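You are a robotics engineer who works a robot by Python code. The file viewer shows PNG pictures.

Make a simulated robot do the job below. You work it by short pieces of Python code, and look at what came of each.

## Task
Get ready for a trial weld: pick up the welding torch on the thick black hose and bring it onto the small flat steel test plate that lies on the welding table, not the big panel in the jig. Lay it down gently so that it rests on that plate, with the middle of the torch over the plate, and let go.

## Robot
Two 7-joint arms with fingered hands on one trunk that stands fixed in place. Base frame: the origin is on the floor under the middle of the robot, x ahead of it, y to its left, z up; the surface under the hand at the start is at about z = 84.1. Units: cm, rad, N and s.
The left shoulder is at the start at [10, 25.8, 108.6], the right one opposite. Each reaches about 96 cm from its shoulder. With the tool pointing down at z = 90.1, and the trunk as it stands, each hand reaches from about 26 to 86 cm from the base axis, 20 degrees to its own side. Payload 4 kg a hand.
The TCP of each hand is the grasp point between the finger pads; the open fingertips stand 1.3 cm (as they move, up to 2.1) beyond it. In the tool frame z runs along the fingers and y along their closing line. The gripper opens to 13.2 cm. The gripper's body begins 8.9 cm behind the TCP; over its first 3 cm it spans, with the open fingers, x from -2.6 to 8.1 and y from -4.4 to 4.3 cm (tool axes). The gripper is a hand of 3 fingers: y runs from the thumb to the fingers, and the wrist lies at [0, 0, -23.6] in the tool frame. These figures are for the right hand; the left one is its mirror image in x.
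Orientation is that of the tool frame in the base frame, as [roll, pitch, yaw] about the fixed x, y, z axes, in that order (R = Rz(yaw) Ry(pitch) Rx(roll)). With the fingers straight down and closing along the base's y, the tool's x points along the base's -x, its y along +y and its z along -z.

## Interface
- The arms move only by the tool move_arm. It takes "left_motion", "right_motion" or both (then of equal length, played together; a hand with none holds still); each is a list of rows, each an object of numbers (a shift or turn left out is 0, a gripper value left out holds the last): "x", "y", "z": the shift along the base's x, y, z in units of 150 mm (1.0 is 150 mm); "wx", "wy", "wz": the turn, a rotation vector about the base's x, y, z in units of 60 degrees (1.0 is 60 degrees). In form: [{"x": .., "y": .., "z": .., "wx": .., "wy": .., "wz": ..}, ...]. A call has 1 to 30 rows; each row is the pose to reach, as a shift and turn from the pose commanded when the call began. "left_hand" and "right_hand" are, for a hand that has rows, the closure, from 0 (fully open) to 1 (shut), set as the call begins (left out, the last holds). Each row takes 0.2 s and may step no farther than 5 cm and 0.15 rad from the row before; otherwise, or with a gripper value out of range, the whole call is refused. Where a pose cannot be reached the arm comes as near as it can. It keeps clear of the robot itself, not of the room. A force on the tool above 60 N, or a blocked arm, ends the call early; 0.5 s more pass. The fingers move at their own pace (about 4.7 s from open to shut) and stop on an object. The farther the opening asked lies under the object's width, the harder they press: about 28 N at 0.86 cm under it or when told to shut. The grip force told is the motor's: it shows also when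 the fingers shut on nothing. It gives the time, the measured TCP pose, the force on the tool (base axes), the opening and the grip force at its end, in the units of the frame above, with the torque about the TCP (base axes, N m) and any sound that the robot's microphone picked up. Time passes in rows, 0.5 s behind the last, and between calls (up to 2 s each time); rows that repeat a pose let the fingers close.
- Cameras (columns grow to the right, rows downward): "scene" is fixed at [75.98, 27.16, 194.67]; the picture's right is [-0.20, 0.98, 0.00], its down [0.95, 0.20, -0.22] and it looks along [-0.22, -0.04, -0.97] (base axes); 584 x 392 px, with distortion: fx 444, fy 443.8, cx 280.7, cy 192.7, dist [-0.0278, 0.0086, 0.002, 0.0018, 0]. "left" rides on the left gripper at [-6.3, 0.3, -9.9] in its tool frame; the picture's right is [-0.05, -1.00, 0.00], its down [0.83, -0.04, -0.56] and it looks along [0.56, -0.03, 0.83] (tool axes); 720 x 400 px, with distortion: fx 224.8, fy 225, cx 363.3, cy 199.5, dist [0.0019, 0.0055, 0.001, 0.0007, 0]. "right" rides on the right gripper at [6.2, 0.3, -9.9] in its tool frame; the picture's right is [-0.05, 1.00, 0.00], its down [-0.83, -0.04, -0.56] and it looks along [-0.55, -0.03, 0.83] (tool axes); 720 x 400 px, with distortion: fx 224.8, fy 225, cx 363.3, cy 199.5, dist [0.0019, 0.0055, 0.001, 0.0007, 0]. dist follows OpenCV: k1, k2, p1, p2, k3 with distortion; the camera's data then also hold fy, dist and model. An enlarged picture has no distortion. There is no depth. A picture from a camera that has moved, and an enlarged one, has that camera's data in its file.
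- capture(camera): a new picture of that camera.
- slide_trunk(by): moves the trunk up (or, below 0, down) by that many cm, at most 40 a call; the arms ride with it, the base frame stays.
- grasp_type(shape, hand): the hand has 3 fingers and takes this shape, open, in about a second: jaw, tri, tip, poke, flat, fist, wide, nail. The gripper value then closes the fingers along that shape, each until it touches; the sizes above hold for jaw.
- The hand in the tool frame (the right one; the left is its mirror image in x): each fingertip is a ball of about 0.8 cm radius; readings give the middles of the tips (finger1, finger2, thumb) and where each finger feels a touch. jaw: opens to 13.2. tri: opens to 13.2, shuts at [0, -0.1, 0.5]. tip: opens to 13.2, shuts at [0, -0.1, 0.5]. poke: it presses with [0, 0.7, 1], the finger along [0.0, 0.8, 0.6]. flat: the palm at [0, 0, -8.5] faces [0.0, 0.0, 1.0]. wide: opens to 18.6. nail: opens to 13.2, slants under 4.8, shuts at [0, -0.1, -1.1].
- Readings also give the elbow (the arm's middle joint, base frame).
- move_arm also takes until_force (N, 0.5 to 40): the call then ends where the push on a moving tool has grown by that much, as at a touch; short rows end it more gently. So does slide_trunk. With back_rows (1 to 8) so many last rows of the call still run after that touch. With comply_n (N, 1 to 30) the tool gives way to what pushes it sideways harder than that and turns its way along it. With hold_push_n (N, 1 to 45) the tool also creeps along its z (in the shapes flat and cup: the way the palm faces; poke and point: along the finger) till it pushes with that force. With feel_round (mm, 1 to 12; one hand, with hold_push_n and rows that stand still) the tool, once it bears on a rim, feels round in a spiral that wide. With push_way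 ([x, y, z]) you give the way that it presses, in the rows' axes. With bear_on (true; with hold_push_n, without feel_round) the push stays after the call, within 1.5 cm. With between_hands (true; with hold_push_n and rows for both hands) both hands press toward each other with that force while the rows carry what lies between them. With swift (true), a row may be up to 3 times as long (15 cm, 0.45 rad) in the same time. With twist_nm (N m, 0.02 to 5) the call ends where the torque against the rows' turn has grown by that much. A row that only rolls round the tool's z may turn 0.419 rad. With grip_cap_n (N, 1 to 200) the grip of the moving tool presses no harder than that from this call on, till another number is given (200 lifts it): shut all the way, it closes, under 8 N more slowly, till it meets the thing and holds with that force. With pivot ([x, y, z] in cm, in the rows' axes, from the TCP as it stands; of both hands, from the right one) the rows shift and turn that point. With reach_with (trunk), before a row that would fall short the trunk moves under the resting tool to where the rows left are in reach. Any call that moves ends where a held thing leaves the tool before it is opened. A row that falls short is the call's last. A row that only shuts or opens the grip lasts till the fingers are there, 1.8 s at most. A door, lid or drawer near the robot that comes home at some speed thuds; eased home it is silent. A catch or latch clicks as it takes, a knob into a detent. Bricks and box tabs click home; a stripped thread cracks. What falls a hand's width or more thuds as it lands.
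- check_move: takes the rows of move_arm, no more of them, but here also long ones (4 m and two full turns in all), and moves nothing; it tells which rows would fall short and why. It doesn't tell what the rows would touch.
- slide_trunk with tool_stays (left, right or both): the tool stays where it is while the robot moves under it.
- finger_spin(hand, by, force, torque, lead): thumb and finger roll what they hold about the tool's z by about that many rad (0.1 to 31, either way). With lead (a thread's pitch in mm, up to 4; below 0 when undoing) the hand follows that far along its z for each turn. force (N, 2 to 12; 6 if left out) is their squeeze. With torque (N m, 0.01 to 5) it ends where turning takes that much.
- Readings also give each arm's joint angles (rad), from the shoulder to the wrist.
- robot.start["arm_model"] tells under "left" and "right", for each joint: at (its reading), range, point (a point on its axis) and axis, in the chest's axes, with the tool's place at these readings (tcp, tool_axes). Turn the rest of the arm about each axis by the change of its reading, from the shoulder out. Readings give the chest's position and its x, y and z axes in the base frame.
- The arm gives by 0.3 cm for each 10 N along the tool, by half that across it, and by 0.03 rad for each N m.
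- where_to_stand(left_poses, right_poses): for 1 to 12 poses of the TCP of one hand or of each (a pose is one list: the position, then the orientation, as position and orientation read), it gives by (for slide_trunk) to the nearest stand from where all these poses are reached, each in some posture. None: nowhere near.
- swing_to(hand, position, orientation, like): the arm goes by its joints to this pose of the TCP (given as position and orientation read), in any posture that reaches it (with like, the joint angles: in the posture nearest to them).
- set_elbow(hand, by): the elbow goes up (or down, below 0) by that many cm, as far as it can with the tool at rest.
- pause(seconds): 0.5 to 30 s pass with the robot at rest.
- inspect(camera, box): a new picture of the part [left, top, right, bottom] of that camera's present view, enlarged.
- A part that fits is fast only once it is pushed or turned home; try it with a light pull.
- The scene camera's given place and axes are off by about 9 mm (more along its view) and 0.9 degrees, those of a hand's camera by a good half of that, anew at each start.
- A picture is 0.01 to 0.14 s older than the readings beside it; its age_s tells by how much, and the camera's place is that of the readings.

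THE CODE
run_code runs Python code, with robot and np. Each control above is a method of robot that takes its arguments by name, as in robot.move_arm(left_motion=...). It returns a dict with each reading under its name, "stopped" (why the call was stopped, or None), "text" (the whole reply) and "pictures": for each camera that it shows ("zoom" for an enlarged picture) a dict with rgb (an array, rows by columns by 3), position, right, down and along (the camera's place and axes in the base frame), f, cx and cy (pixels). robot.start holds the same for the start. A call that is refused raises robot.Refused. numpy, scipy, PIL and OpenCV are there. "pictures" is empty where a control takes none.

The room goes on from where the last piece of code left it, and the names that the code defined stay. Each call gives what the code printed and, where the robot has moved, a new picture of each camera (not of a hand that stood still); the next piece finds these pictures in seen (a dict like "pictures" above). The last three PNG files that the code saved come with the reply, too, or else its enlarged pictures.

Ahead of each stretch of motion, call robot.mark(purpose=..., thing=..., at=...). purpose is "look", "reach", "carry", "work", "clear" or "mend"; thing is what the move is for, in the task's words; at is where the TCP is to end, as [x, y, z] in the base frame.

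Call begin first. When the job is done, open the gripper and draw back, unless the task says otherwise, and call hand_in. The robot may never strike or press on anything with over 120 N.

Request:
begin()

```text
The code runs in /workdir/runs/start0.
time_s: 0.0
left_position: [42.25, 48.49, 113.35]
left_orientation: [-3.141, 0.001, -3.14]
left_contact_force: [0.1, -0.1, 0.1]
left_wrist_torque: [0.03, -0.01, 0.01]
left_grip_width: 13.18
left_gripper_force: 0.2
left_shape: jaw
left_fingertips: [[-1.24, 7.44, 0.53], [1.21, 7.46, 0.52], [-0.03, -7.54, 0.43]]
left_joint angles: [0.552, 1.892, 0.218, 1.674, -1.175, 2.012, -1.386]
left_elbow: [9.74, 57.76, 120.31]
right_position: [49.03, -1.66, 114.43]
right_orientation: [-3.14, 0.0, 3.141]
right_contact_force: [-0.5, 0.6, 0.0]
right_wrist_torque: [0.0, -0.01, 0.02]
right_grip_width: 13.2
right_gripper_force: 0.0
right_shape: jaw
right_fingertips: [[1.21, 7.38, 0.53], [-1.16, 7.38, 0.5], [0.01, -7.56, 0.39]]
right_joint angles: [2.201, 0.365, -1.14, 1.784, 2.054, -2.011, 0.033]
right_elbow: [39.98, -35.07, 121.12]
trunk travel left (down, up): [-13.3, 32.8]
chest position: [6.58, 0.23, 109.52]
chest axes: [[0.9613, -0.0001, -0.2757], [-0.0004, 1.0, -0.0018], [0.2757, 0.0018, 0.9613]]
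at 0 s; pictures: scene, right, left
```

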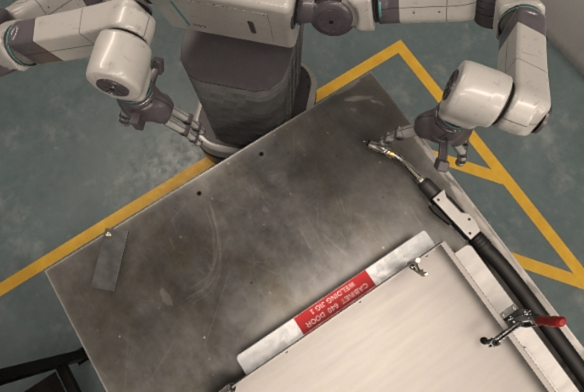

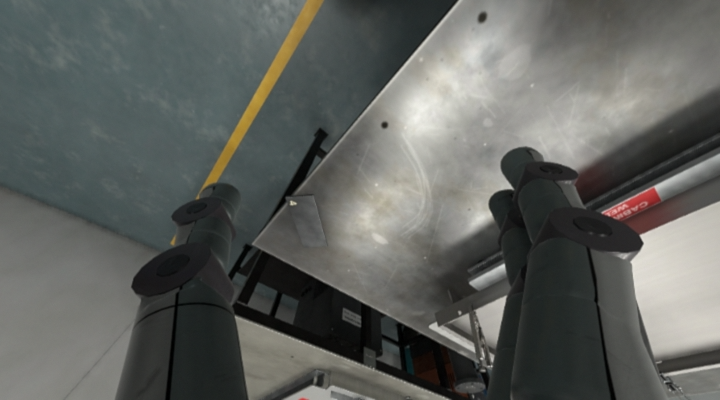

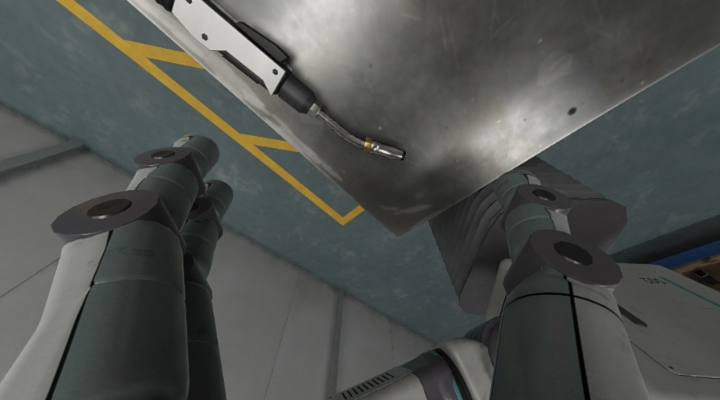

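```python
from PIL import Image
print(robot.start.keys())
print(robot.start['arm_model'])
for k,v in robot.start['pictures'].items():
    print(k,{a:b for a,b in v.items() if a!='rgb'})
r=robot.capture(camera='scene'); S0=r['pictures']['scene']
Image.fromarray(S0['rgb']).resize((1752,1176),Image.LANCZOS).save('s.png')
r=robot.inspect(camera='scene',box=[350,110,584,300]); Z1=r['pictures']['zoom']; Image.fromarray(Z1['rgb']).save('z1.png')
print({a:b for a,b in Z1.items() if a!='rgb'},Z1['rgb'].shape)
r=robot.inspect(camera='scene',box=[50,200,190,310]); Z2=r['pictures']['zoom']; Image.fromarray(Z2['rgb']).save('z2.png')
print({a:b for a,b in Z2.items() if a!='rgb'},Z2['rgb'].shape)
```

```text
dict_keys(['stopped', 'text', 'time_s', 'left_position', 'left_orientation', 'left_contact_force', 'left_wrist_torque', 'left_grip_width', 'left_gripper_force', 'left_shape', 'left_fingertips', 'left_joint angles', 'left_elbow', 'right_position', 'right_orientation', 'right_contact_force', 'right_wrist_torque', 'right_grip_width', 'right_gripper_force', 'right_shape', 'right_fingertips', 'right_joint angles', 'right_elbow', 'trunk travel left (down, up)', 'chest position', 'chest axes', 'pictures', 'arm_model'])
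{'left': {'at': [0.55083, 1.89194, 0.21834, 1.6736, -1.17513, 2.01202, -1.38614], 'range': [[-1.15192, 2.96706], [-0.40143, 2.56563], [-2.56563, 2.56563], [0.03491, 2.51327], [-2.86234, 2.86234], [-2.00713, 2.00713], [-3.00197, 3.00197]], 'point': [[3.5, 18.27, 0.03], [3.5, 25.62, 0.04], [1.8, 35.29, 2.79], [0.11, 57.61, 11.38], [8.57, 58.59, 20.28], [26.04, 47.97, 36.59], [27.57, 47.99, 31.31]], 'axis': [[0.0005, -1.0, -0.0017], [0.8498, -0.0005, 0.5271], [0.1668, -0.9484, -0.2698], [0.6722, 0.3096, -0.6726], [-0.7347, 0.1662, -0.6577], [0.1743, 0.9832, 0.0537], [-0.2791, -0.0029, 0.9602]], 'slides': [False, False, False, False, False, False, False], 'tcp': [32.64, 48.04, 13.89], 'tool_axes': [[-0.9602, -0.0013, -0.2791], [-0.0021, 1.0, 0.0024], [0.2791, 0.0029, -0.9602]]}, 'right': {'at': [2.20103, 0.36477, -1.139, 1.78425, 2.0539, -2.00975, 0.03264], 'range': [[-1.15192, 2.96706], [-0.40143, 2.56563], [-2.56563, 2.56563], [0.03491, 2.51327], [-2.86234, 2.86234], [-2.00713, 2.00713], [-3.00197, 3.00197]], 'point': [[3.52, -18.66, -0.04], [3.52, -26.01, -0.05], [11.19, -29.65, 5.59], [29.12, -35.48, 20.41], [29.69, -25.24, 27.25], [32.21, -2.14, 39.24], [33.75, -2.13, 33.96]], 'axis': [[0.0005, -1.0, -0.0017], [0.5929, 0.0017, -0.8053], [0.7525, -0.3574, 0.5532], [-0.6585, -0.3924, 0.6422], [-0.1473, 0.904, 0.4014], [0.9595, 0.032, 0.28], [0.2801, 0.0017, -0.96]], 'slides': [False, False, False, False, False, False, False], 'tcp': [38.83, -2.1, 16.55], 'tool_axes': [[-0.96, 0.0006, -0.2801], [0.0001, 1.0, 0.0018], [0.2801, 0.0017, -0.96]]}}
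scene {'position': array([ 75.98,  27.16, 194.67]), 'right': array([-0.2006,  0.9797,  0.    ]), 'down': array([ 0.9548,  0.1955, -0.2238]), 'along': array([-0.2193, -0.0449, -0.9746]), 'f': 444.0, 'cx': 280.7, 'cy': 192.7, 'fy': 443.8, 'dist': array([-0.0278,  0.0086,  0.002 ,  0.0018,  0.    ]), 'model': 'radial', 'age_s': 0.028}
right {'position': array([ 42.63,  -1.27, 124.32]), 'right': array([ 5.250e-02,  9.986e-01, -7.000e-04]), 'down': array([ 0.8305, -0.0432,  0.5553]), 'along': array([ 0.5545, -0.0298, -0.8316]), 'f': 224.8, 'cx': 363.3, 'cy': 199.5, 'fy': 225.0, 'dist': array([0.0019, 0.0055, 0.001 , 0.0007, 0.    ]), 'model': 'radial', 'age_s': 0.023}
left {'position': array([ 48.5 ,  48.81, 123.45]), 'right': array([ 5.260e-02, -9.987e-01,  3.000e-04]), 'down': array([-0.8292, -0.0435,  0.5573]), 'along': array([-0.5565, -0.0296, -0.8303]), 'f': 224.8, 'cx': 363.3, 'cy': 199.5, 'fy': 225.0, 'dist': array([0.0019, 0.0055, 0.001 , 0.0007, 0.    ]), 'model': 'radial', 'age_s': 0.041}
{'position': array([ 75.98,  27.16, 194.67]), 'right': array([-0.2006,  0.9797,  0.    ]), 'down': array([ 0.9548,  0.1955, -0.2238]), 'along': array([-0.2193, -0.0449, -0.9746]), 'f': 905.8, 'cx': -49.4, 'cy': 171.5, 'age_s': 0.028} (391, 584, 3)
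{'position': array([ 75.98,  27.16, 194.67]), 'right': array([-0.2006,  0.9797,  0.    ]), 'down': array([ 0.9548,  0.1955, -0.2238]), 'along': array([-0.2193, -0.0449, -0.9746]), 'f': 1566.5, 'cx': 863.6, 'cy': -25.4, 'age_s': 0.028} (391, 584, 3)
at 0 s; pictures: s.png, z1.png, z2.png
```

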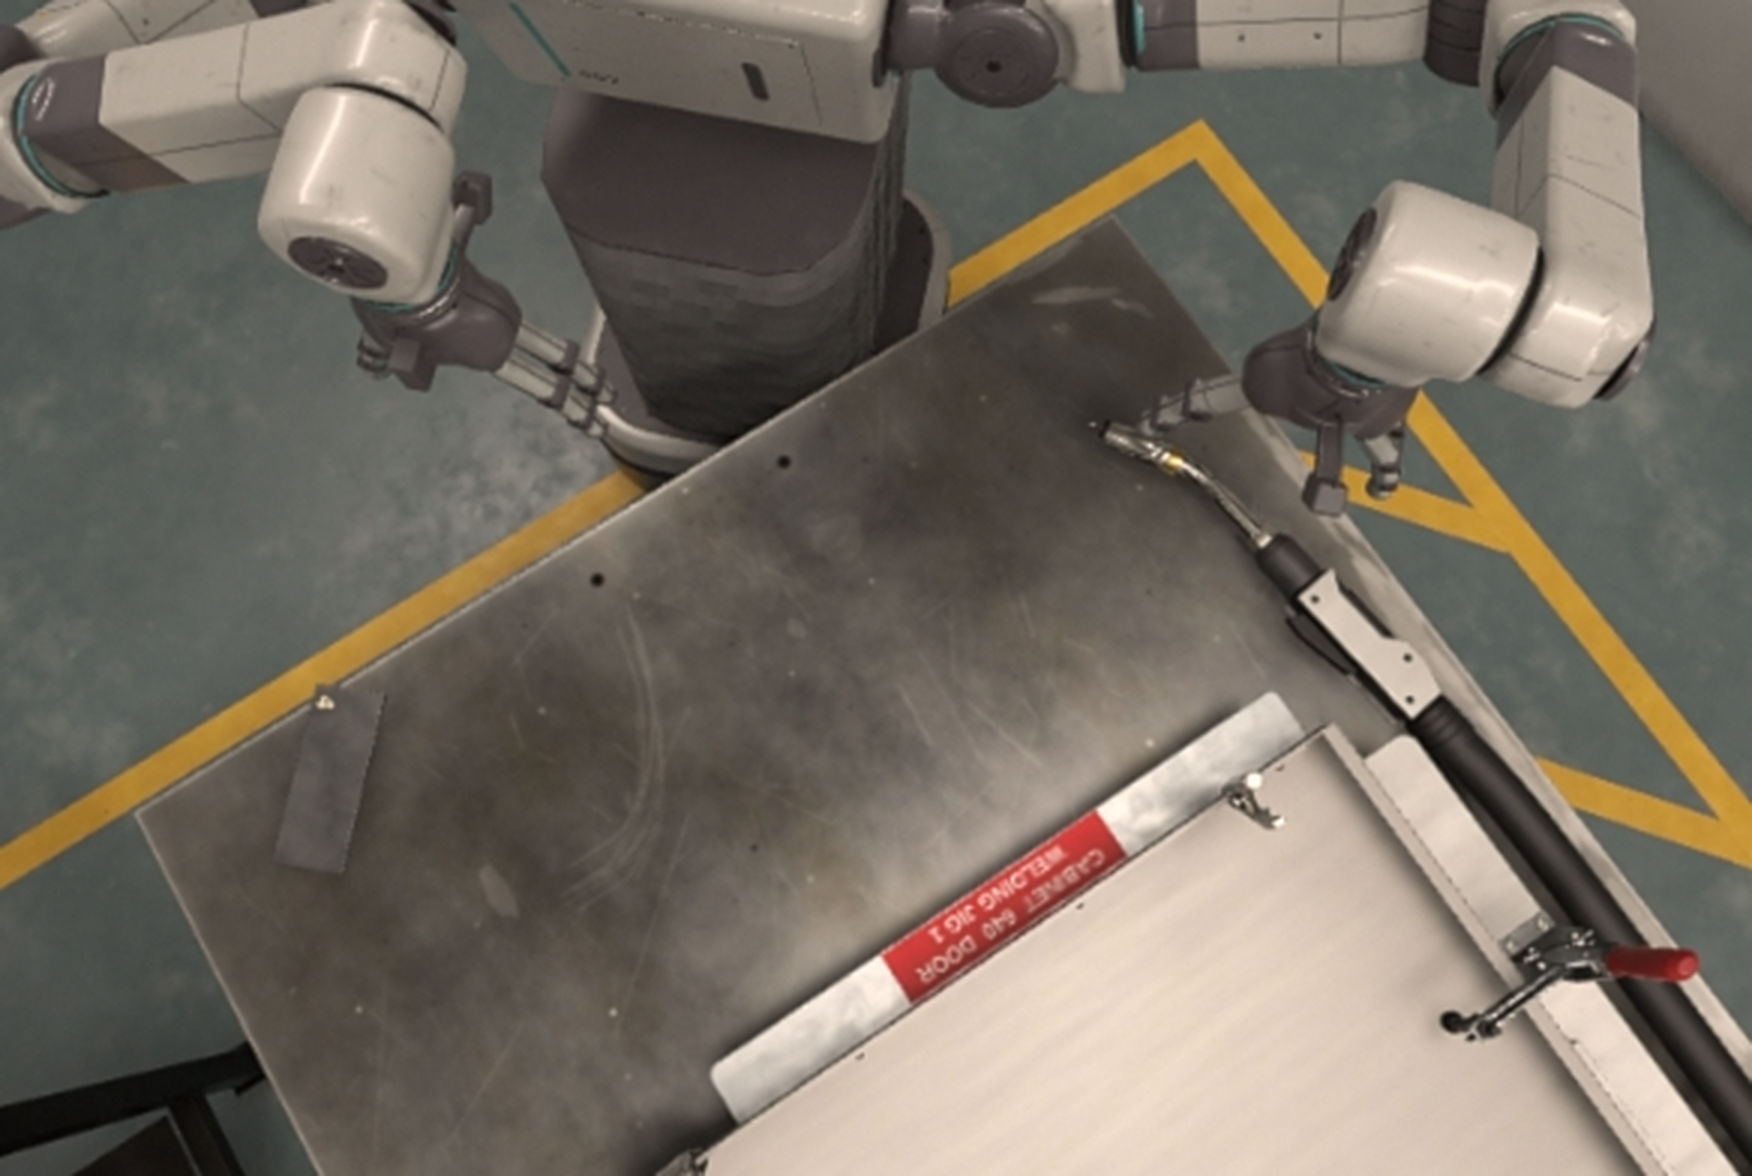

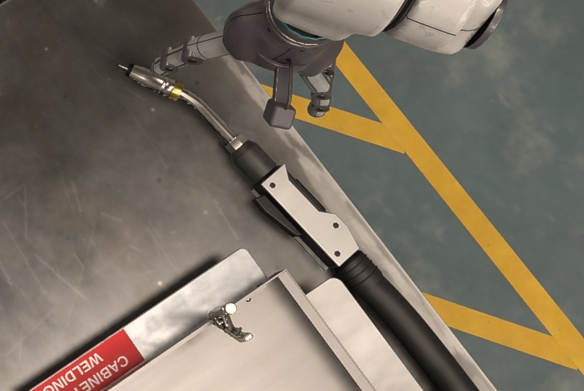

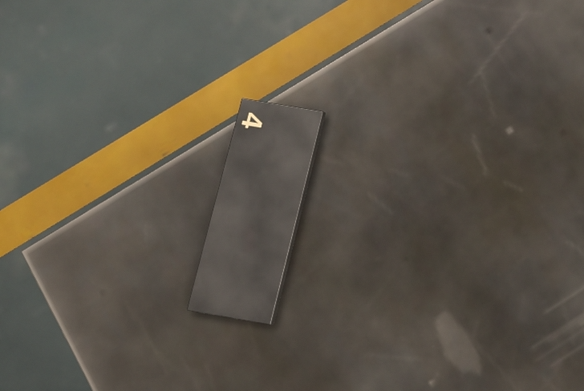

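```python
import cv2
def ray(P,u,v):
    if 'dist' in P and P.get('dist') is not None:
        K=np.array([[P['f'],0,P['cx']],[0,P.get('fy',P['f']),P['cy']],[0,0,1]])
        x,y=cv2.undistortPoints(np.array([[[u,v]]],float),K,np.array(P['dist']))[0,0]
    else:
        x=(u-P['cx'])/P['f']; y=(v-P['cy'])/P['f']
    d=P['along']+x*P['right']+y*P['down']
    return np.array(P['position'],float),d/np.linalg.norm(d)
def onz(P,u,v,z):
    o,d=ray(P,u,v); return o+d*(z-o[2])/d[2]
def tri(*obs):
    A=np.zeros((3,3));b=np.zeros(3);R=[]
    for P,u,v in obs:
        o,d=ray(P,u,v);M=np.eye(3)-np.outer(d,d);A+=M;b+=M@o;R.append((o,M))
    p=np.linalg.solve(A,b)
    return p,[round(float(np.linalg.norm(M@(p-o))),2) for o,M in R]
def proj(P,p):
    q=np.array(p,float)-P['position'];x=q@P['right']/(q@P['along']);y=q@P['down']/(q@P['along'])
    if P.get('dist') is not None:
        k1,k2,p1,p2,k3=P['dist'];r2=x*x+y*y;s=1+k1*r2+k2*r2*r2
        x,y=x*s+2*p1*x*y+p2*(r2+2*x*x),y*s+p1*(r2+2*y*y)+2*p2*x*y
    return np.array([P['cx']+P['f']*x,P['cy']+P.get('fy',P['f'])*y])
np.set_printoptions(precision=2,suppress=True)
for uv in [(241,99),(324,112),(271,323),(189,310)]: print('plate',onz(Z2,*uv,84.5))
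print('corner',onz(Z2,23,252,84.1), onz(S0,371,72,84.1))
for uv in [(120,66),(133,71),(177,93),(236,146),(265,178),(273,185),(335,226),(337,253),(348,262),(370,283),(455,385)]: print(uv,onz(Z1,*uv,86.5))
r=robot.inspect(camera='left',box=[140,0,440,180]); ZL=r['pictures']['zoom']; Image.fromarray(ZL['rgb']).save('zl.png')
r=robot.inspect(camera='right',box=[230,160,390,270]); ZR=r['pictures']['zoom']; Image.fromarray(ZR['rgb']).save('zr.png')
r=robot.inspect(camera='scene',box=[400,165,510,260]); Z3=r['pictures']['zoom']; Image.fromarray(Z3['rgb']).resize((1168,782),Image.LANCZOS).save('z3.png')
```

```text
plate [ 68.9  -19.33  84.5 ]
plate [ 68.62 -13.31  84.5 ]
plate [ 83.39 -12.85  84.5 ]
plate [ 83.69 -18.62  84.5 ]
corner [ 82.24 -31.27  84.1 ] [12.92 39.44 84.1 ]
(120, 66) [34.01 40.34 86.5 ]
(133, 71) [34.34 42.04 86.5 ]
(177, 93) [36.1  47.89 86.5 ]
(236, 146) [41.42 56.01 86.5 ]
(265, 178) [44.72 60.02 86.5 ]
(273, 185) [45.4  61.09 86.5 ]
(335, 226) [48.94 69.05 86.5 ]
(337, 253) [52.17 69.64 86.5 ]
(348, 262) [52.99 71.04 86.5 ]
(370, 283) [54.97 73.87 86.5 ]
(455, 385) [64.82 84.73 86.5 ]
at 0 s; pictures: zl.png, zr.png, z3.png
```

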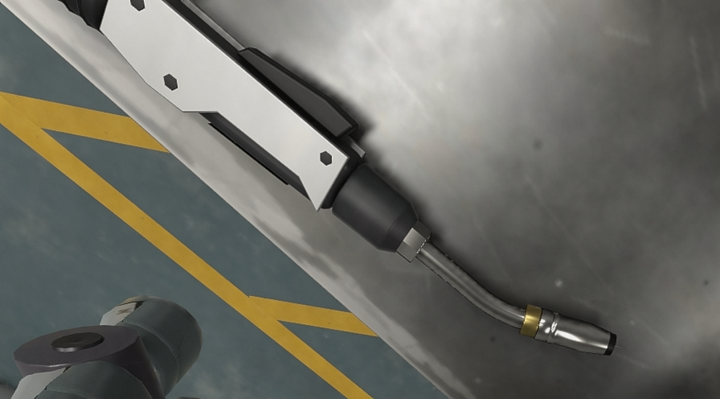

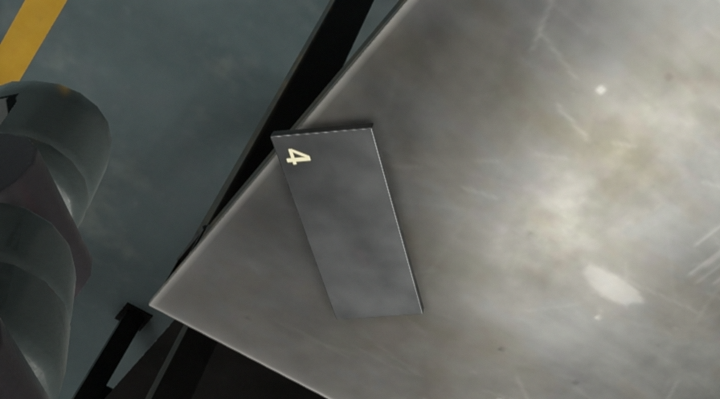

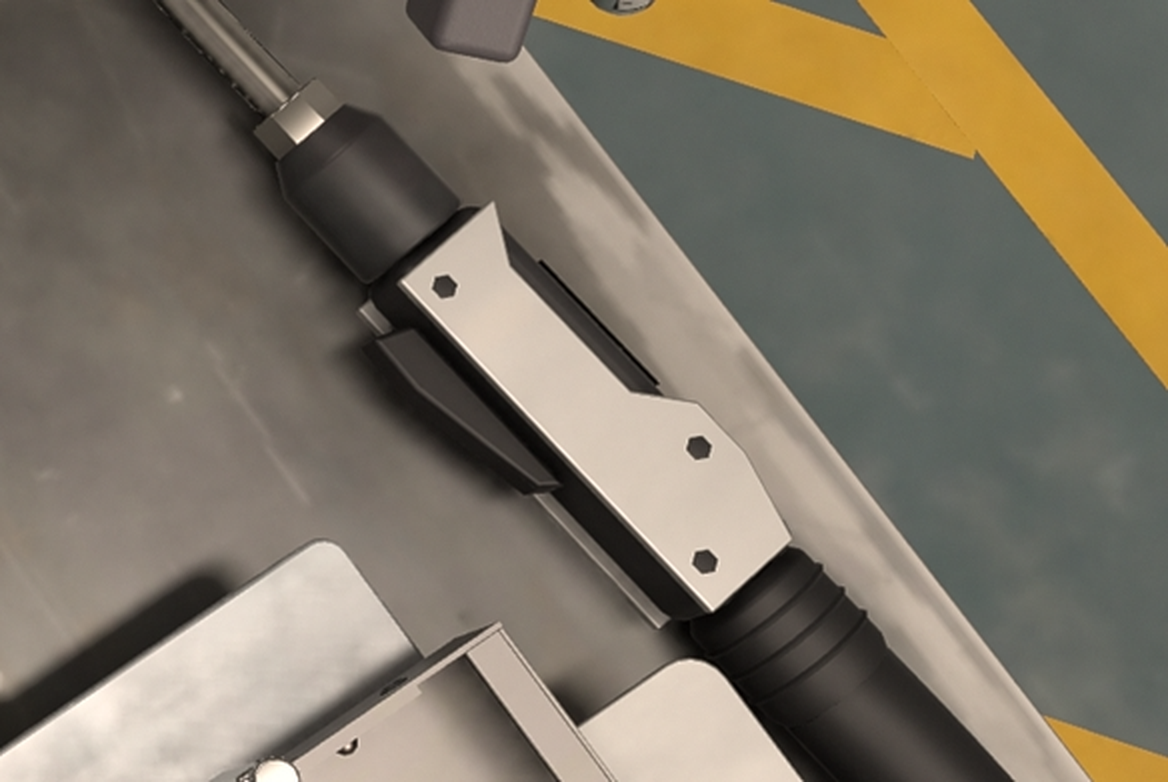

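```python
r=robot.inspect(camera='scene',box=[450,250,584,392]); Z4=r['pictures']['zoom']; Image.fromarray(Z4['rgb']).resize((1168,782),Image.LANCZOS).save('z4.png')
r=robot.inspect(camera='right',box=[400,130,720,400]); ZR2=r['pictures']['zoom']; Image.fromarray(ZR2['rgb']).resize((1440,800),Image.LANCZOS).save('zr2.png')
r=robot.capture(camera='right'); R0=r['pictures']['right']; Image.fromarray(R0['rgb']).resize((1440,800),Image.LANCZOS).save('r0.png')
print('bolts',tri((Z3,444/2,287/2),(ZL,326,158)),tri((Z3,699/2,447/2),(ZL,170,82)),tri((Z3,705/2,561/2),(ZL,138,3)))
print('corner',tri((Z3,494/2,203/2),(ZL,318,209)),tri((Z3,400/2,283/2),(ZL,349,158)))
print('tip',tri((Z1,131,70),(ZL,613,345)))
for a,b in zip([(241,99),(324,112),(271,323),(189,310),(23,252)],[(272,135),(372,127),(422,313),(337,318),(150,305)]): print('plate',tri((Z2,*a),(ZR,*b)),onz(ZR,*b,84.5))
L0=robot.start['pictures']['left']
print('holes',tri((S0,261,154),(R0,482,17),(L0,572,111)),tri((S0,199,193),(R0,384,125)))
```

```text
bolts (array([44.93, 61.75, 84.63]), [0.13, 0.13]) (array([48.79, 69.19, 87.22]), [0.36, 0.36]) (array([52.24, 69.68, 87.33]), [0.34, 0.34])
corner (array([41.42, 63.47, 82.95]), [0.12, 0.12]) (array([44.94, 60.47, 84.05]), [0.03, 0.03])
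tip (array([34.94, 41.43, 89.43]), [0.42, 0.42])
plate (array([ 68.8 , -19.9 ,  82.86]), [0.11, 0.11]) [ 67.75 -19.05  84.5 ]
plate (array([ 68.5 , -13.73,  82.96]), [0.14, 0.14]) [ 67.5  -13.12  84.5 ]
plate (array([ 83.41, -12.82,  83.82]), [0.26, 0.26]) [ 82.61 -12.36  84.5 ]
plate (array([ 83.74, -18.81,  83.61]), [0.17, 0.17]) [ 82.79 -18.25  84.5 ]
plate (array([ 82.31, -31.77,  83.05]), [0.05, 0.05]) [ 80.91 -30.65  84.5 ]
holes (array([41.26, 14.86, 84.84]), [0.91, 1.37, 0.57]) (array([54.73,  1.52, 82.04]), [0.47, 0.47])
at 0 s; pictures: z4.png, zr2.png, r0.png
```

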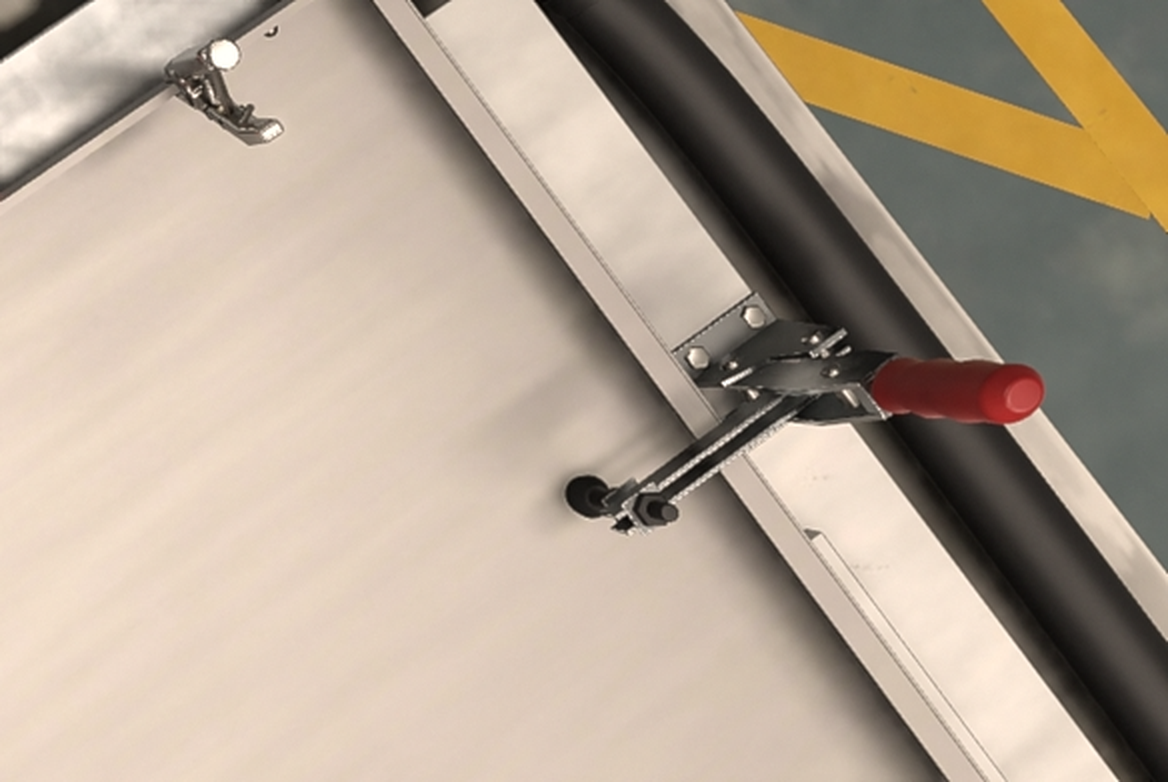

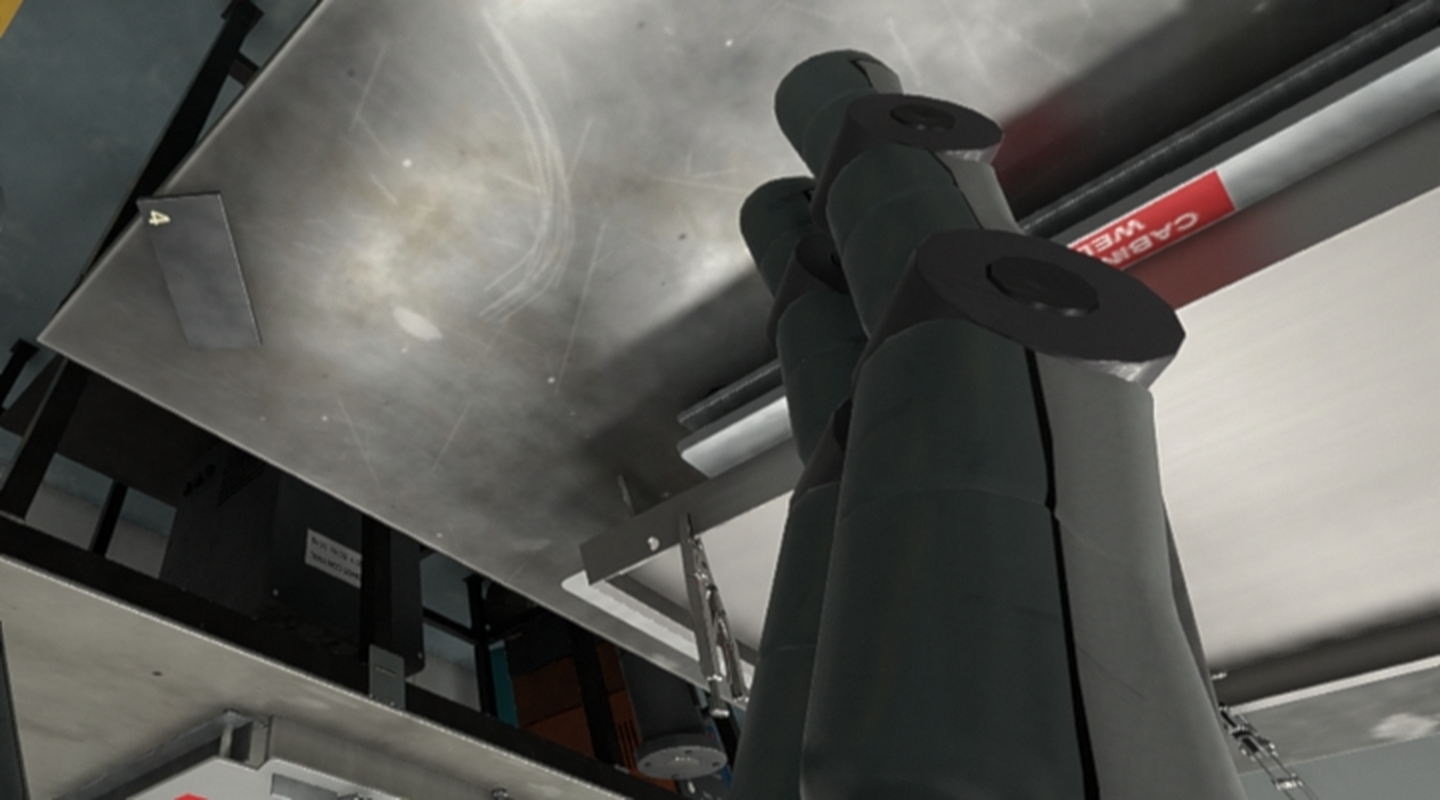

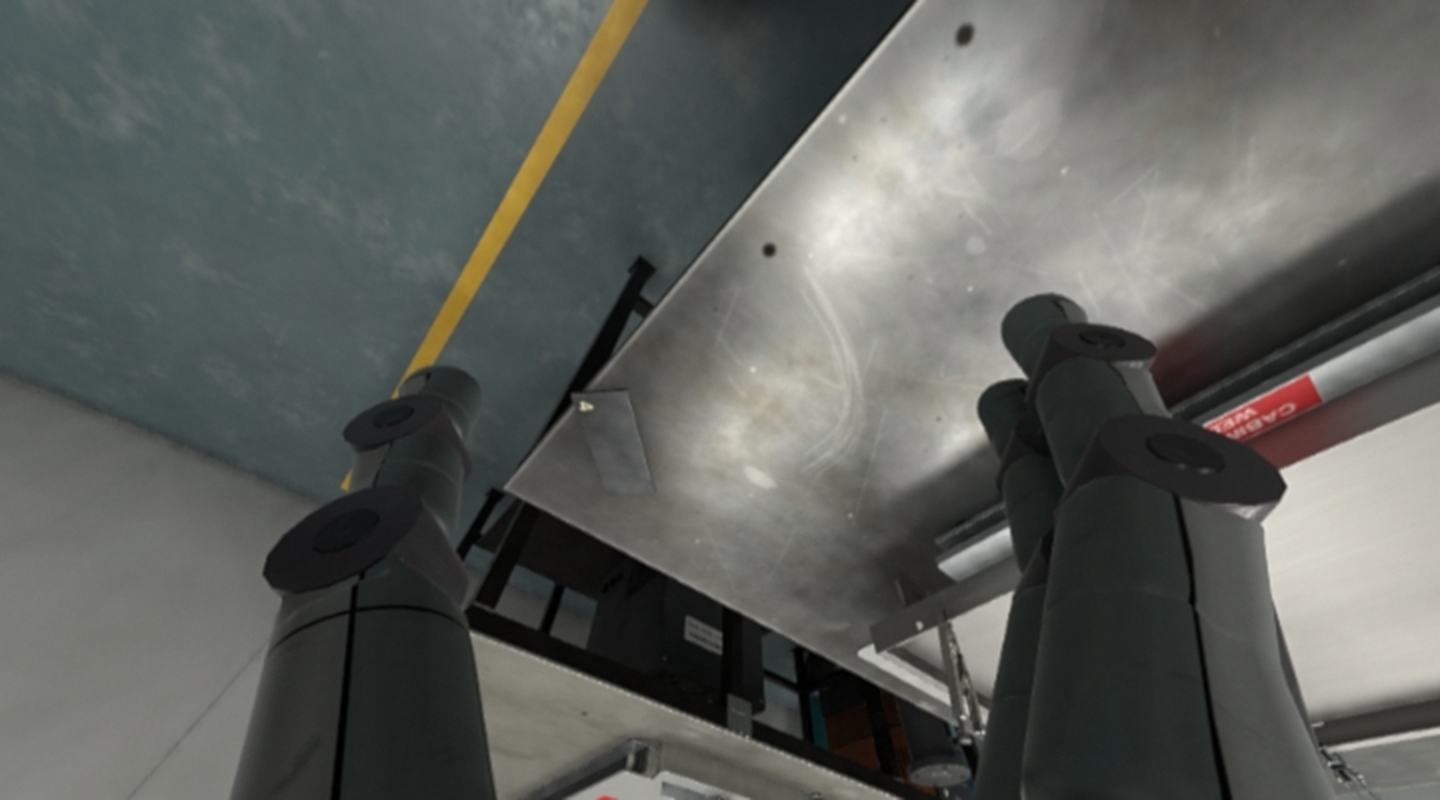

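```python
from scipy.spatial.transform import Rotation as Rot, Slerp
for z in (87,88):
    print(z,[onz(ZL,*uv,z) for uv in [(326,158),(170,82),(138,3),(318,209),(349,158)]])
    print(z,[onz(Z3,uv[0]/2,uv[1]/2,z) for uv in [(444,287),(699,447),(705,561),(494,203),(400,283),(712,611),(791,543)]])
Rdown=np.diag([-1.,1,-1])
def Rt(yaw,tilt,side=0):
    return Rot.from_euler('z',yaw,degrees=True).as_matrix()@Rot.from_euler('x',side,degrees=True).as_matrix()@Rot.from_euler('y',-tilt,degrees=True).as_matrix()@Rdown
def rpy(R): return list(map(float,Rot.from_matrix(R).as_euler('xyz')))
print(Rt(0,30)[:,2])
for t in (0,10,15,20,25,30,35):
    a=[50,68,86]+rpy(Rt(54,t)); b=[85,-15.5,86.5]+rpy(Rt(2,t)); c=[83,-10,86.5]+rpy(Rt(35,t))
    print(t,[robot.where_to_stand(left_poses=p)['text'] for p in ([a],[b],[c],[a,b])])
```

```text
87 [array([45.13, 61.08, 87.  ]), array([48.6 , 69.66, 87.  ]), array([52.12, 70.22, 87.  ]), array([42.09, 62.11, 87.  ]), array([45.2 , 59.62, 87.  ])]
87 [array([45.62, 60.87, 87.  ]), array([48.97, 68.95, 87.  ]), array([52.36, 69.49, 87.  ]), array([42.72, 62.04, 87.  ]), array([45.77, 59.55, 87.  ]), array([53.8 , 69.86, 87.  ]), array([51.31, 71.94, 87.  ])]
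88 [array([45.22, 60.75, 88.  ]), array([48.6 , 69.09, 88.  ]), array([52.03, 69.64, 88.  ]), array([42.27, 61.75, 88.  ]), array([45.29, 59.33, 88.  ])]
88 [array([45.9 , 60.55, 88.  ]), array([49.22, 68.56, 88.  ]), array([52.58, 69.1 , 88.  ]), array([43.03, 61.71, 88.  ]), array([46.05, 59.25, 88.  ]), array([54.01, 69.46, 88.  ]), array([51.54, 71.53, 88.  ])]
[ 0.5   0.   -0.87]
0 ['by: 0.0', 'by: None', 'by: None', 'by: None']
10 ['by: 0.0', 'by: None', 'by: None', 'by: None']
15 ['by: 0.0', 'by: None', 'by: None', 'by: None']
20 ['by: 0.0', 'by: None', 'by: None', 'by: None']
25 ['by: 0.0', 'by: None', 'by: None', 'by: None']
30 ['by: 0.0', 'by: None', 'by: None', 'by: None']
35 ['by: 0.0', 'by: None', 'by: None', 'by: None']
at 0 s; pictures: scene
```

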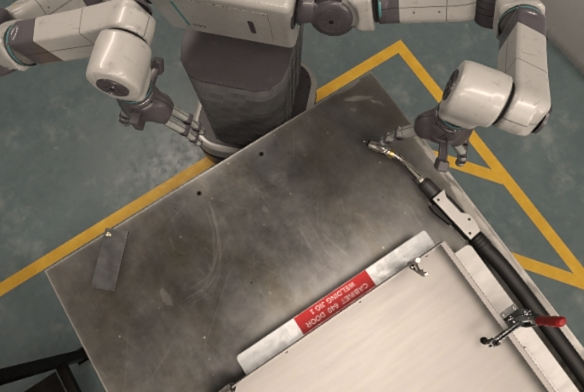

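```python
for x in (70,74,76,78,80,82):
    out=[]
    for t,sd in ((0,0),(15,0),(30,0),(45,0),(20,-15),(30,-20),(45,-25)):
        b=[x,-15.7,86.5]+rpy(Rt(2,t,sd))
        out.append(robot.where_to_stand(left_poses=[b])['text'][4:])
    print(x,out)
for x in (76,80,84,88):
    out=[]
    for t in (0,10,20,30):
        b=[x,-15.7,86.5]+rpy(Rt(2,t))
        out.append(robot.where_to_stand(right_poses=[b])['text'][4:])
    print('right',x,out)
print(Rt(2,30,-20)[:,2])
```

```text
70 ['None', '0.0', '0.0', '0.0', '0.0', '0.0', '0.0']
74 ['None', 'None', '0.0', '0.0', '0.0', '0.0', '0.0']
76 ['None', 'None', '0.0', '0.0', '-10.0', '0.0', '0.0']
78 ['None', 'None', 'None', '0.0', '-10.0', '0.0', '0.0']
80 ['None', 'None', 'None', '0.0', '-10.0', '0.0', '0.0']
82 ['None', 'None', 'None', 'None', 'None', '-10.0', '0.0']
right 76 ['-10.0', '-10.0', '-10.0', '0.0']
right 80 ['-10.0', '-10.0', '-10.0', '-10.0']
right 84 ['None', '-10.0', '-10.0', '-10.0']
right 88 ['None', 'None', '-10.0', '-10.0']
[ 0.51 -0.28 -0.81]
at 0 s; pictures: scene
```

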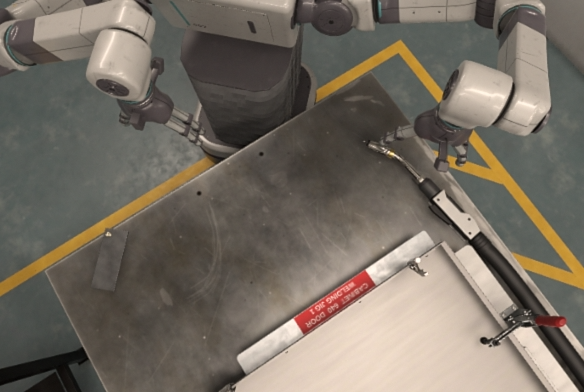

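```python
from scipy.optimize import least_squares
AM=robot.start['arm_model']
CP=np.array(robot.start['chest position']); CR=np.array(robot.start['chest axes']).T
def fk(h,q,CP=CP,CR=CR,pts=False):
    m=AM[h];R=np.eye(3);t=np.zeros(3);P=[]
    for i in range(7):
        p=np.array(m['point'][i]);a=np.array(m['axis'][i])
        P.append(CP+CR@(R@p+t))
        Ri=Rot.from_rotvec(a/np.linalg.norm(a)*(q[i]-m['at'][i])).as_matrix()
        t=t+R@(p-Ri@p);R=R@Ri
    pos=CP+CR@(R@np.array(m['tcp'])+t);Ro=CR@R@np.array(m['tool_axes']).T
    return (pos,Ro,P) if pts else (pos,Ro)
def ik(h,p,R,q0,**k):
    lo,hi=np.array(AM[h]['range']).T
    def f(q):
        a,b=fk(h,q,**k);return np.r_[a-p,30*Rot.from_matrix(b@R.T).as_rotvec(),0.02*(q-q0)]
    s=least_squares(f,np.clip(q0,lo+1e-3,hi-1e-3),bounds=(lo,hi),max_nfev=60)
    return s.x,np.linalg.norm(s.fun[:6])
q0=np.array(robot.start['left_joint angles'])
print(fk('left',q0,pts=True))
rng=np.random.default_rng(0)
lo,hi=np.array(AM['left']['range']).T
seeds=[q0]+[rng.uniform(lo,hi) for _ in range(4)]
for p,yaw,t in [((73,-15.7),2,20),((73,-15.7),2,30),((80,-15.7),2,30),((80,-15.7),2,45),((83,-15.7),2,45),((83,-17),-10,45),((83,-17),-10,55),((68.4,-11.4),150,0),((68.4,-11.4),150,-20)]:
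    res=[ik('left',np.r_[p,86.5],Rt(yaw,t),s) for s in seeds]
    b=min(res,key=lambda x:x[1]);print(p,yaw,t,b)
```

```text
(array([ 41.76,  48.28, 113.81]), array([[-1., -0.,  0.],
       [-0.,  1.,  0.],
       [-0.,  0., -1.]]), [array([  9.95,  18.5 , 108.55]), array([  9.95,  25.85, 108.55]), array([  9.06,  35.52, 111.64]), array([  9.79,  57.86, 120.33]), array([ 20.37,  58.85, 126.56]), array([ 41.65,  48.25, 137.45]), array([ 41.67,  48.26, 131.95])])
(73, -15.7) 2 20 (array([ 1.54, -0.37, -0.63,  0.67, -2.86,  1.61, -0.86]), np.float64(8.839879507746073e-05))
(73, -15.7) 2 30 (array([ 1.54, -0.24, -0.93,  0.88, -2.7 ,  1.55, -0.68]), np.float64(0.0018764017591114074))
(80, -15.7) 2 30 (array([ 1.94, -0.4 , -2.01,  0.64,  1.52, -1.12,  2.74]), np.float64(0.00027238604322193065))
(80, -15.7) 2 45 (array([ 1.57, -0.27, -1.01,  0.75, -2.84,  1.28, -0.63]), np.float64(0.0027807142393021906))
(83, -15.7) 2 45 (array([ 1.66, -0.36, -0.99,  0.47, -2.8 ,  1.13, -0.7 ]), np.float64(0.0023374623690971988))
(83, -17) -10 45 (array([ 1.54, -0.3 , -0.82,  0.63, -2.86,  1.09, -0.96]), np.float64(0.00012794232982984315))
(83, -17) -10 55 (array([ 1.72, -0.14, -1.79,  1.  ,  0.58, -0.96,  3.  ]), np.float64(0.0001297355275444375))
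(68.4, -11.4) 150 0 (array([ 2.07, -0.26, -2.24,  0.54, -0.83,  1.42,  1.71]), np.float64(0.0022190819609416534))
(68.4, -11.4) 150 -20 (array([ 2.43, -0.17, -2.55,  1.18, -0.56,  0.73,  1.82]), np.float64(0.00033970117933176513))
at 0 s; pictures: none, as the robot has not moved
```

```python
cmd={h:(np.array(robot.start[h+'_position']),Rot.from_euler('xyz',robot.start[h+'_orientation']).as_matrix()) for h in ('left','right')}
def row(h,p,R):
    p0,R0_=cmd[h];d=(np.array(p,float)-p0)/15;w=Rot.from_matrix(R@R0_.T).as_rotvec()/(np.pi/3)
    return dict(zip(['x','y','z','wx','wy','wz'],map(float,np.r_[d,w])))
for g,p,yaw,t in [((43,58),(73,-15.7),2,20),((43,58),(73,-15.7),2,30),((50,67.5),(80,-15.7),2,30),((50,67.5),(80,-15.7),2,45),((50,67.5),(83,-15.7),2,45),((50,67.5),(83,-17),-10,45),((50,67.5),(68.4,-11.4),150,0)]:
    L=[([*g,97],Rt(53,t)),([*g,86],Rt(53,t)),([*g,97],Rt(53,t)),([52,30,97],Rt((53+yaw)/2,t)),([*p,93],Rt(yaw,t)),([*p,86.5],Rt(yaw,t))]
    Rr=[([45,-42,114],Rt(0,0))]*len(L)
    r=robot.check_move(left_motion=[row('left',*a) for a in L],right_motion=[row('right',*a) for a in Rr])
    print(g,p,yaw,t,r['text'])
```

```text
(43, 58) (73, -15.7) 2 20 right hand would fall short: row 1, 2, 3, 4, 5, 6 (row 1: joint 1, 6 at its end (1 is at the shoulder); short by 4.2 cm and 0.0 rad; another posture of the arm reaches the last pose; with reach_with the robot looks for a place from which the rows are in reach)
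left fingertips at the last pose, as now bent (base frame): [[73.9, -8.4, 86.7], [71.7, -8.5, 85.9], [73.3, -23.3, 86.4]]
right fingertips at the last pose, as now bent (base frame): [[43.6, -34.8, 113.7], [46.0, -34.8, 113.7], [44.8, -49.7, 113.7]]
(43, 58) (73, -15.7) 2 30 right hand would fall short: row 1, 2, 3, 4, 5, 6 (row 1: joint 1, 6 at its end (1 is at the shoulder); short by 4.2 cm and 0.0 rad; another posture of the arm reaches the last pose; with reach_with the robot looks for a place from which the rows are in reach)
left fingertips at the last pose, as now bent (base frame): [[73.9, -8.4, 86.9], [71.8, -8.5, 85.7], [73.4, -23.3, 86.4]]
right fingertips at the last pose, as now bent (base frame): [[43.6, -34.8, 113.7], [46.0, -34.8, 113.7], [44.8, -49.7, 113.7]]
(50, 67.5) (80, -15.7) 2 30 left hand would fall short: row 5, 6 (row 5: joint 2 at its end (1 is at the shoulder); short by 1.0 cm and 0.017 rad; another posture of the arm reaches the last pose; with reach_with the robot looks for a place from which the rows are in reach)
right hand would fall short: row 1, 2, 3, 4, 5, 6 (row 1: joint 1, 6 at its end (1 is at the shoulder); short by 4.2 cm and 0.0 rad; another posture of the arm reaches the last pose; with reach_with the robot looks for a place from which the rows are in reach)
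left fingertips at the last pose, as now bent (base frame): [[80.9, -8.4, 86.9], [78.8, -8.5, 85.7], [80.4, -23.3, 86.4]]
right fingertips at the last pose, as now bent (base frame): [[43.6, -34.8, 113.7], [46.0, -34.8, 113.7], [44.8, -49.7, 113.7]]
(50, 67.5) (80, -15.7) 2 45 right hand would fall short: row 1, 2, 3, 4, 5, 6 (row 1: joint 1, 6 at its end (1 is at the shoulder); short by 4.2 cm and 0.0 rad; another posture of the arm reaches the last pose; with reach_with the robot looks for a place from which the rows are in reach)
left fingertips at the last pose, as now bent (base frame): [[80.8, -8.4, 87.3], [79.1, -8.5, 85.6], [80.4, -23.3, 86.5]]
right fingertips at the last pose, as now bent (base frame): [[43.6, -34.8, 113.7], [46.0, -34.8, 113.7], [44.8, -49.7, 113.7]]
(50, 67.5) (83, -15.7) 2 45 right hand would fall short: row 1, 2, 3, 4, 5, 6 (row 1: joint 1, 6 at its end (1 is at the shoulder); short by 4.2 cm and 0.0 rad; another posture of the arm reaches the last pose; with reach_with the robot looks for a place from which the rows are in reach)
left fingertips at the last pose, as now bent (base frame): [[83.8, -8.4, 87.3], [82.1, -8.5, 85.6], [83.4, -23.3, 86.5]]
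right fingertips at the last pose, as now bent (base frame): [[43.6, -34.8, 113.7], [46.0, -34.8, 113.7], [44.8, -49.7, 113.7]]
(50, 67.5) (83, -17) -10 45 right hand would fall short: row 1, 2, 3, 4, 5, 6 (row 1: joint 1, 6 at its end (1 is at the shoulder); short by 4.2 cm and 0.0 rad; another posture of the arm reaches the last pose; with reach_with the robot looks for a place from which the rows are in reach)
left fingertips at the last pose, as now bent (base frame): [[85.4, -10.1, 87.3], [83.7, -9.8, 85.6], [81.9, -24.6, 86.5]]
right fingertips at the last pose, as now bent (base frame): [[43.6, -34.8, 113.7], [46.0, -34.8, 113.7], [44.8, -49.7, 113.7]]
(50, 67.5) (68.4, -11.4) 150 0 left hand would fall short: row 5, 6 (row 5: joint 1, 2 at its end (1 is at the shoulder); short by 23.8 cm and 0.454 rad; another posture of the arm reaches the last pose; with reach_with the robot looks for a place from which the rows are in reach)
right hand would fall short: row 1, 2, 3, 4, 5, 6 (row 1: joint 1, 6 at its end (1 is at the shoulder); short by 4.2 cm and 0.0 rad; another posture of the arm reaches the last pose; with reach_with the robot looks for a place from which the rows are in reach)
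left fingertips at the last pose, as now bent (base frame): [[63.6, -17.4, 86.3], [65.6, -18.6, 86.3], [72.0, -5.1, 86.4]]
right fingertips at the last pose, as now bent (base frame): [[43.6, -34.8, 113.7], [46.0, -34.8, 113.7], [44.8, -49.7, 113.7]]
at 0 s; pictures: scene
```

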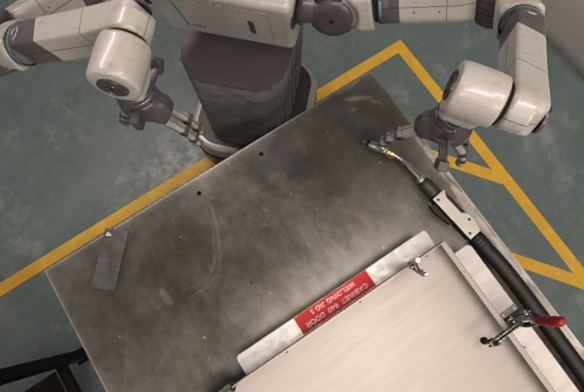

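```python
def path(h,wps,step=3.5,astep=0.12,n=None):
    """smooth path through waypoints [(p,R),...] from the commanded pose"""
    from scipy.interpolate import PchipInterpolator
    P=np.array([cmd[h][0]]+[np.array(w[0],float) for w in wps]);Rs=Rot.from_matrix([cmd[h][1]]+[w[1] for w in wps])
    seg=[max(np.linalg.norm(P[i+1]-P[i])/step,(Rs[i+1]*Rs[i].inv()).magnitude()/astep,1e-3) for i in range(len(P)-1)]
    T=np.r_[0,np.cumsum(seg)];f=PchipInterpolator(T,P);sl=Slerp(T,Rs)
    if n is None: n=max(2,int(np.ceil(T[-1]*1.25)))
    u=(np.arange(n)+0.5)/n;v=np.minimum(1,np.minimum(u,1-u)/0.2);s=np.cumsum(v)/v.sum()*T[-1];s=np.minimum(s,T[-1])
    return [(f(t),sl(t).as_matrix()) for t in s]
def show(r,hs=('left',)):
    print('t',r['time_s'],'stopped',r['stopped'])
    for h in hs:
        print(h,*[f"{k}={r.get(h+'_'+k)}" for k in ('position','orientation','contact_force','wrist_torque','grip_width','gripper_force','joint angles')])
def go(L=None,R=None,**k):
    a={}
    if L: a['left_motion']=[row('left',*w) for w in L]
    if R: a['right_motion']=[row('right',*w) for w in R]
    r=robot.move_arm(**a,**k)
    for h,W in (('left',L),('right',R)):
        if W:
            cmd[h]=(np.array(W[-1][0],float),W[-1][1]) if not r['stopped'] else (np.array(r[h+'_position']),Rot.from_euler('xyz',r[h+'_orientation']).as_matrix())
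    return r
pre=[46.8,63.5,96.5]
L=path('left',[(pre,Rt(53,45))])
print(len(L),robot.check_move(left_motion=[row('left',*w) for w in L])['text'])
robot.mark(purpose='reach',thing='welding torch',at=pre)
r=go(L,left_hand=0.42); print(r['text'])
L1=robot.capture(camera='left')['pictures']['left']
Image.fromarray(L1['rgb']).resize((1440,800),Image.LANCZOS).save('l1.png')
```

```text
13 every row is in reach
left fingertips at the last pose, as now bent (base frame): [[41.5, 68.8, 97.3], [40.5, 67.4, 95.6], [52.9, 59.1, 96.5]]
time_s: 4.0
left_position: [46.69, 63.48, 96.68]
left_orientation: [-3.139, 0.782, -2.211]
left_contact_force: [-0.1, 0.1, 0.1]
left_wrist_torque: [-0.01, -0.03, 0.0]
left_grip_width: 7.68
left_gripper_force: 0.0
left_shape: jaw
left_fingertips: [[-1.22, 4.61, 0.56], [1.19, 4.56, 0.51], [-0.01, -4.75, 0.55]]
left_joint angles: [1.08, 2.126, -0.792, 2.105, -1.944, 1.117, -0.311]
left_elbow: [0.08, 55.94, 121.28]
right_position: [49.01, -1.69, 114.44]
right_orientation: [-3.138, 0.0, 3.141]
right_contact_force: [-0.3, -0.1, 0.3]
right_wrist_torque: [0.0, 0.0, 0.01]
right_grip_width: 13.2
right_gripper_force: 0.1
right_shape: jaw
right_fingertips: [[1.21, 7.38, 0.53], [-1.16, 7.38, 0.5], [0.01, -7.56, 0.39]]
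right_joint angles: [2.201, 0.363, -1.14, 1.782, 2.054, -2.011, 0.031]
right_elbow: [39.98, -35.07, 121.12]
left joints allow a turn about the tool's z of: [2.793, -3.491]
trunk travel left (down, up): [-13.3, 32.8]
chest position: [6.53, 0.22, 109.52]
chest axes: [[0.9614, -0.0005, -0.2753], [0.0, 1.0, -0.0017], [0.2753, 0.0016, 0.9614]]
at 4 s; pictures: scene, left, l1.png
```

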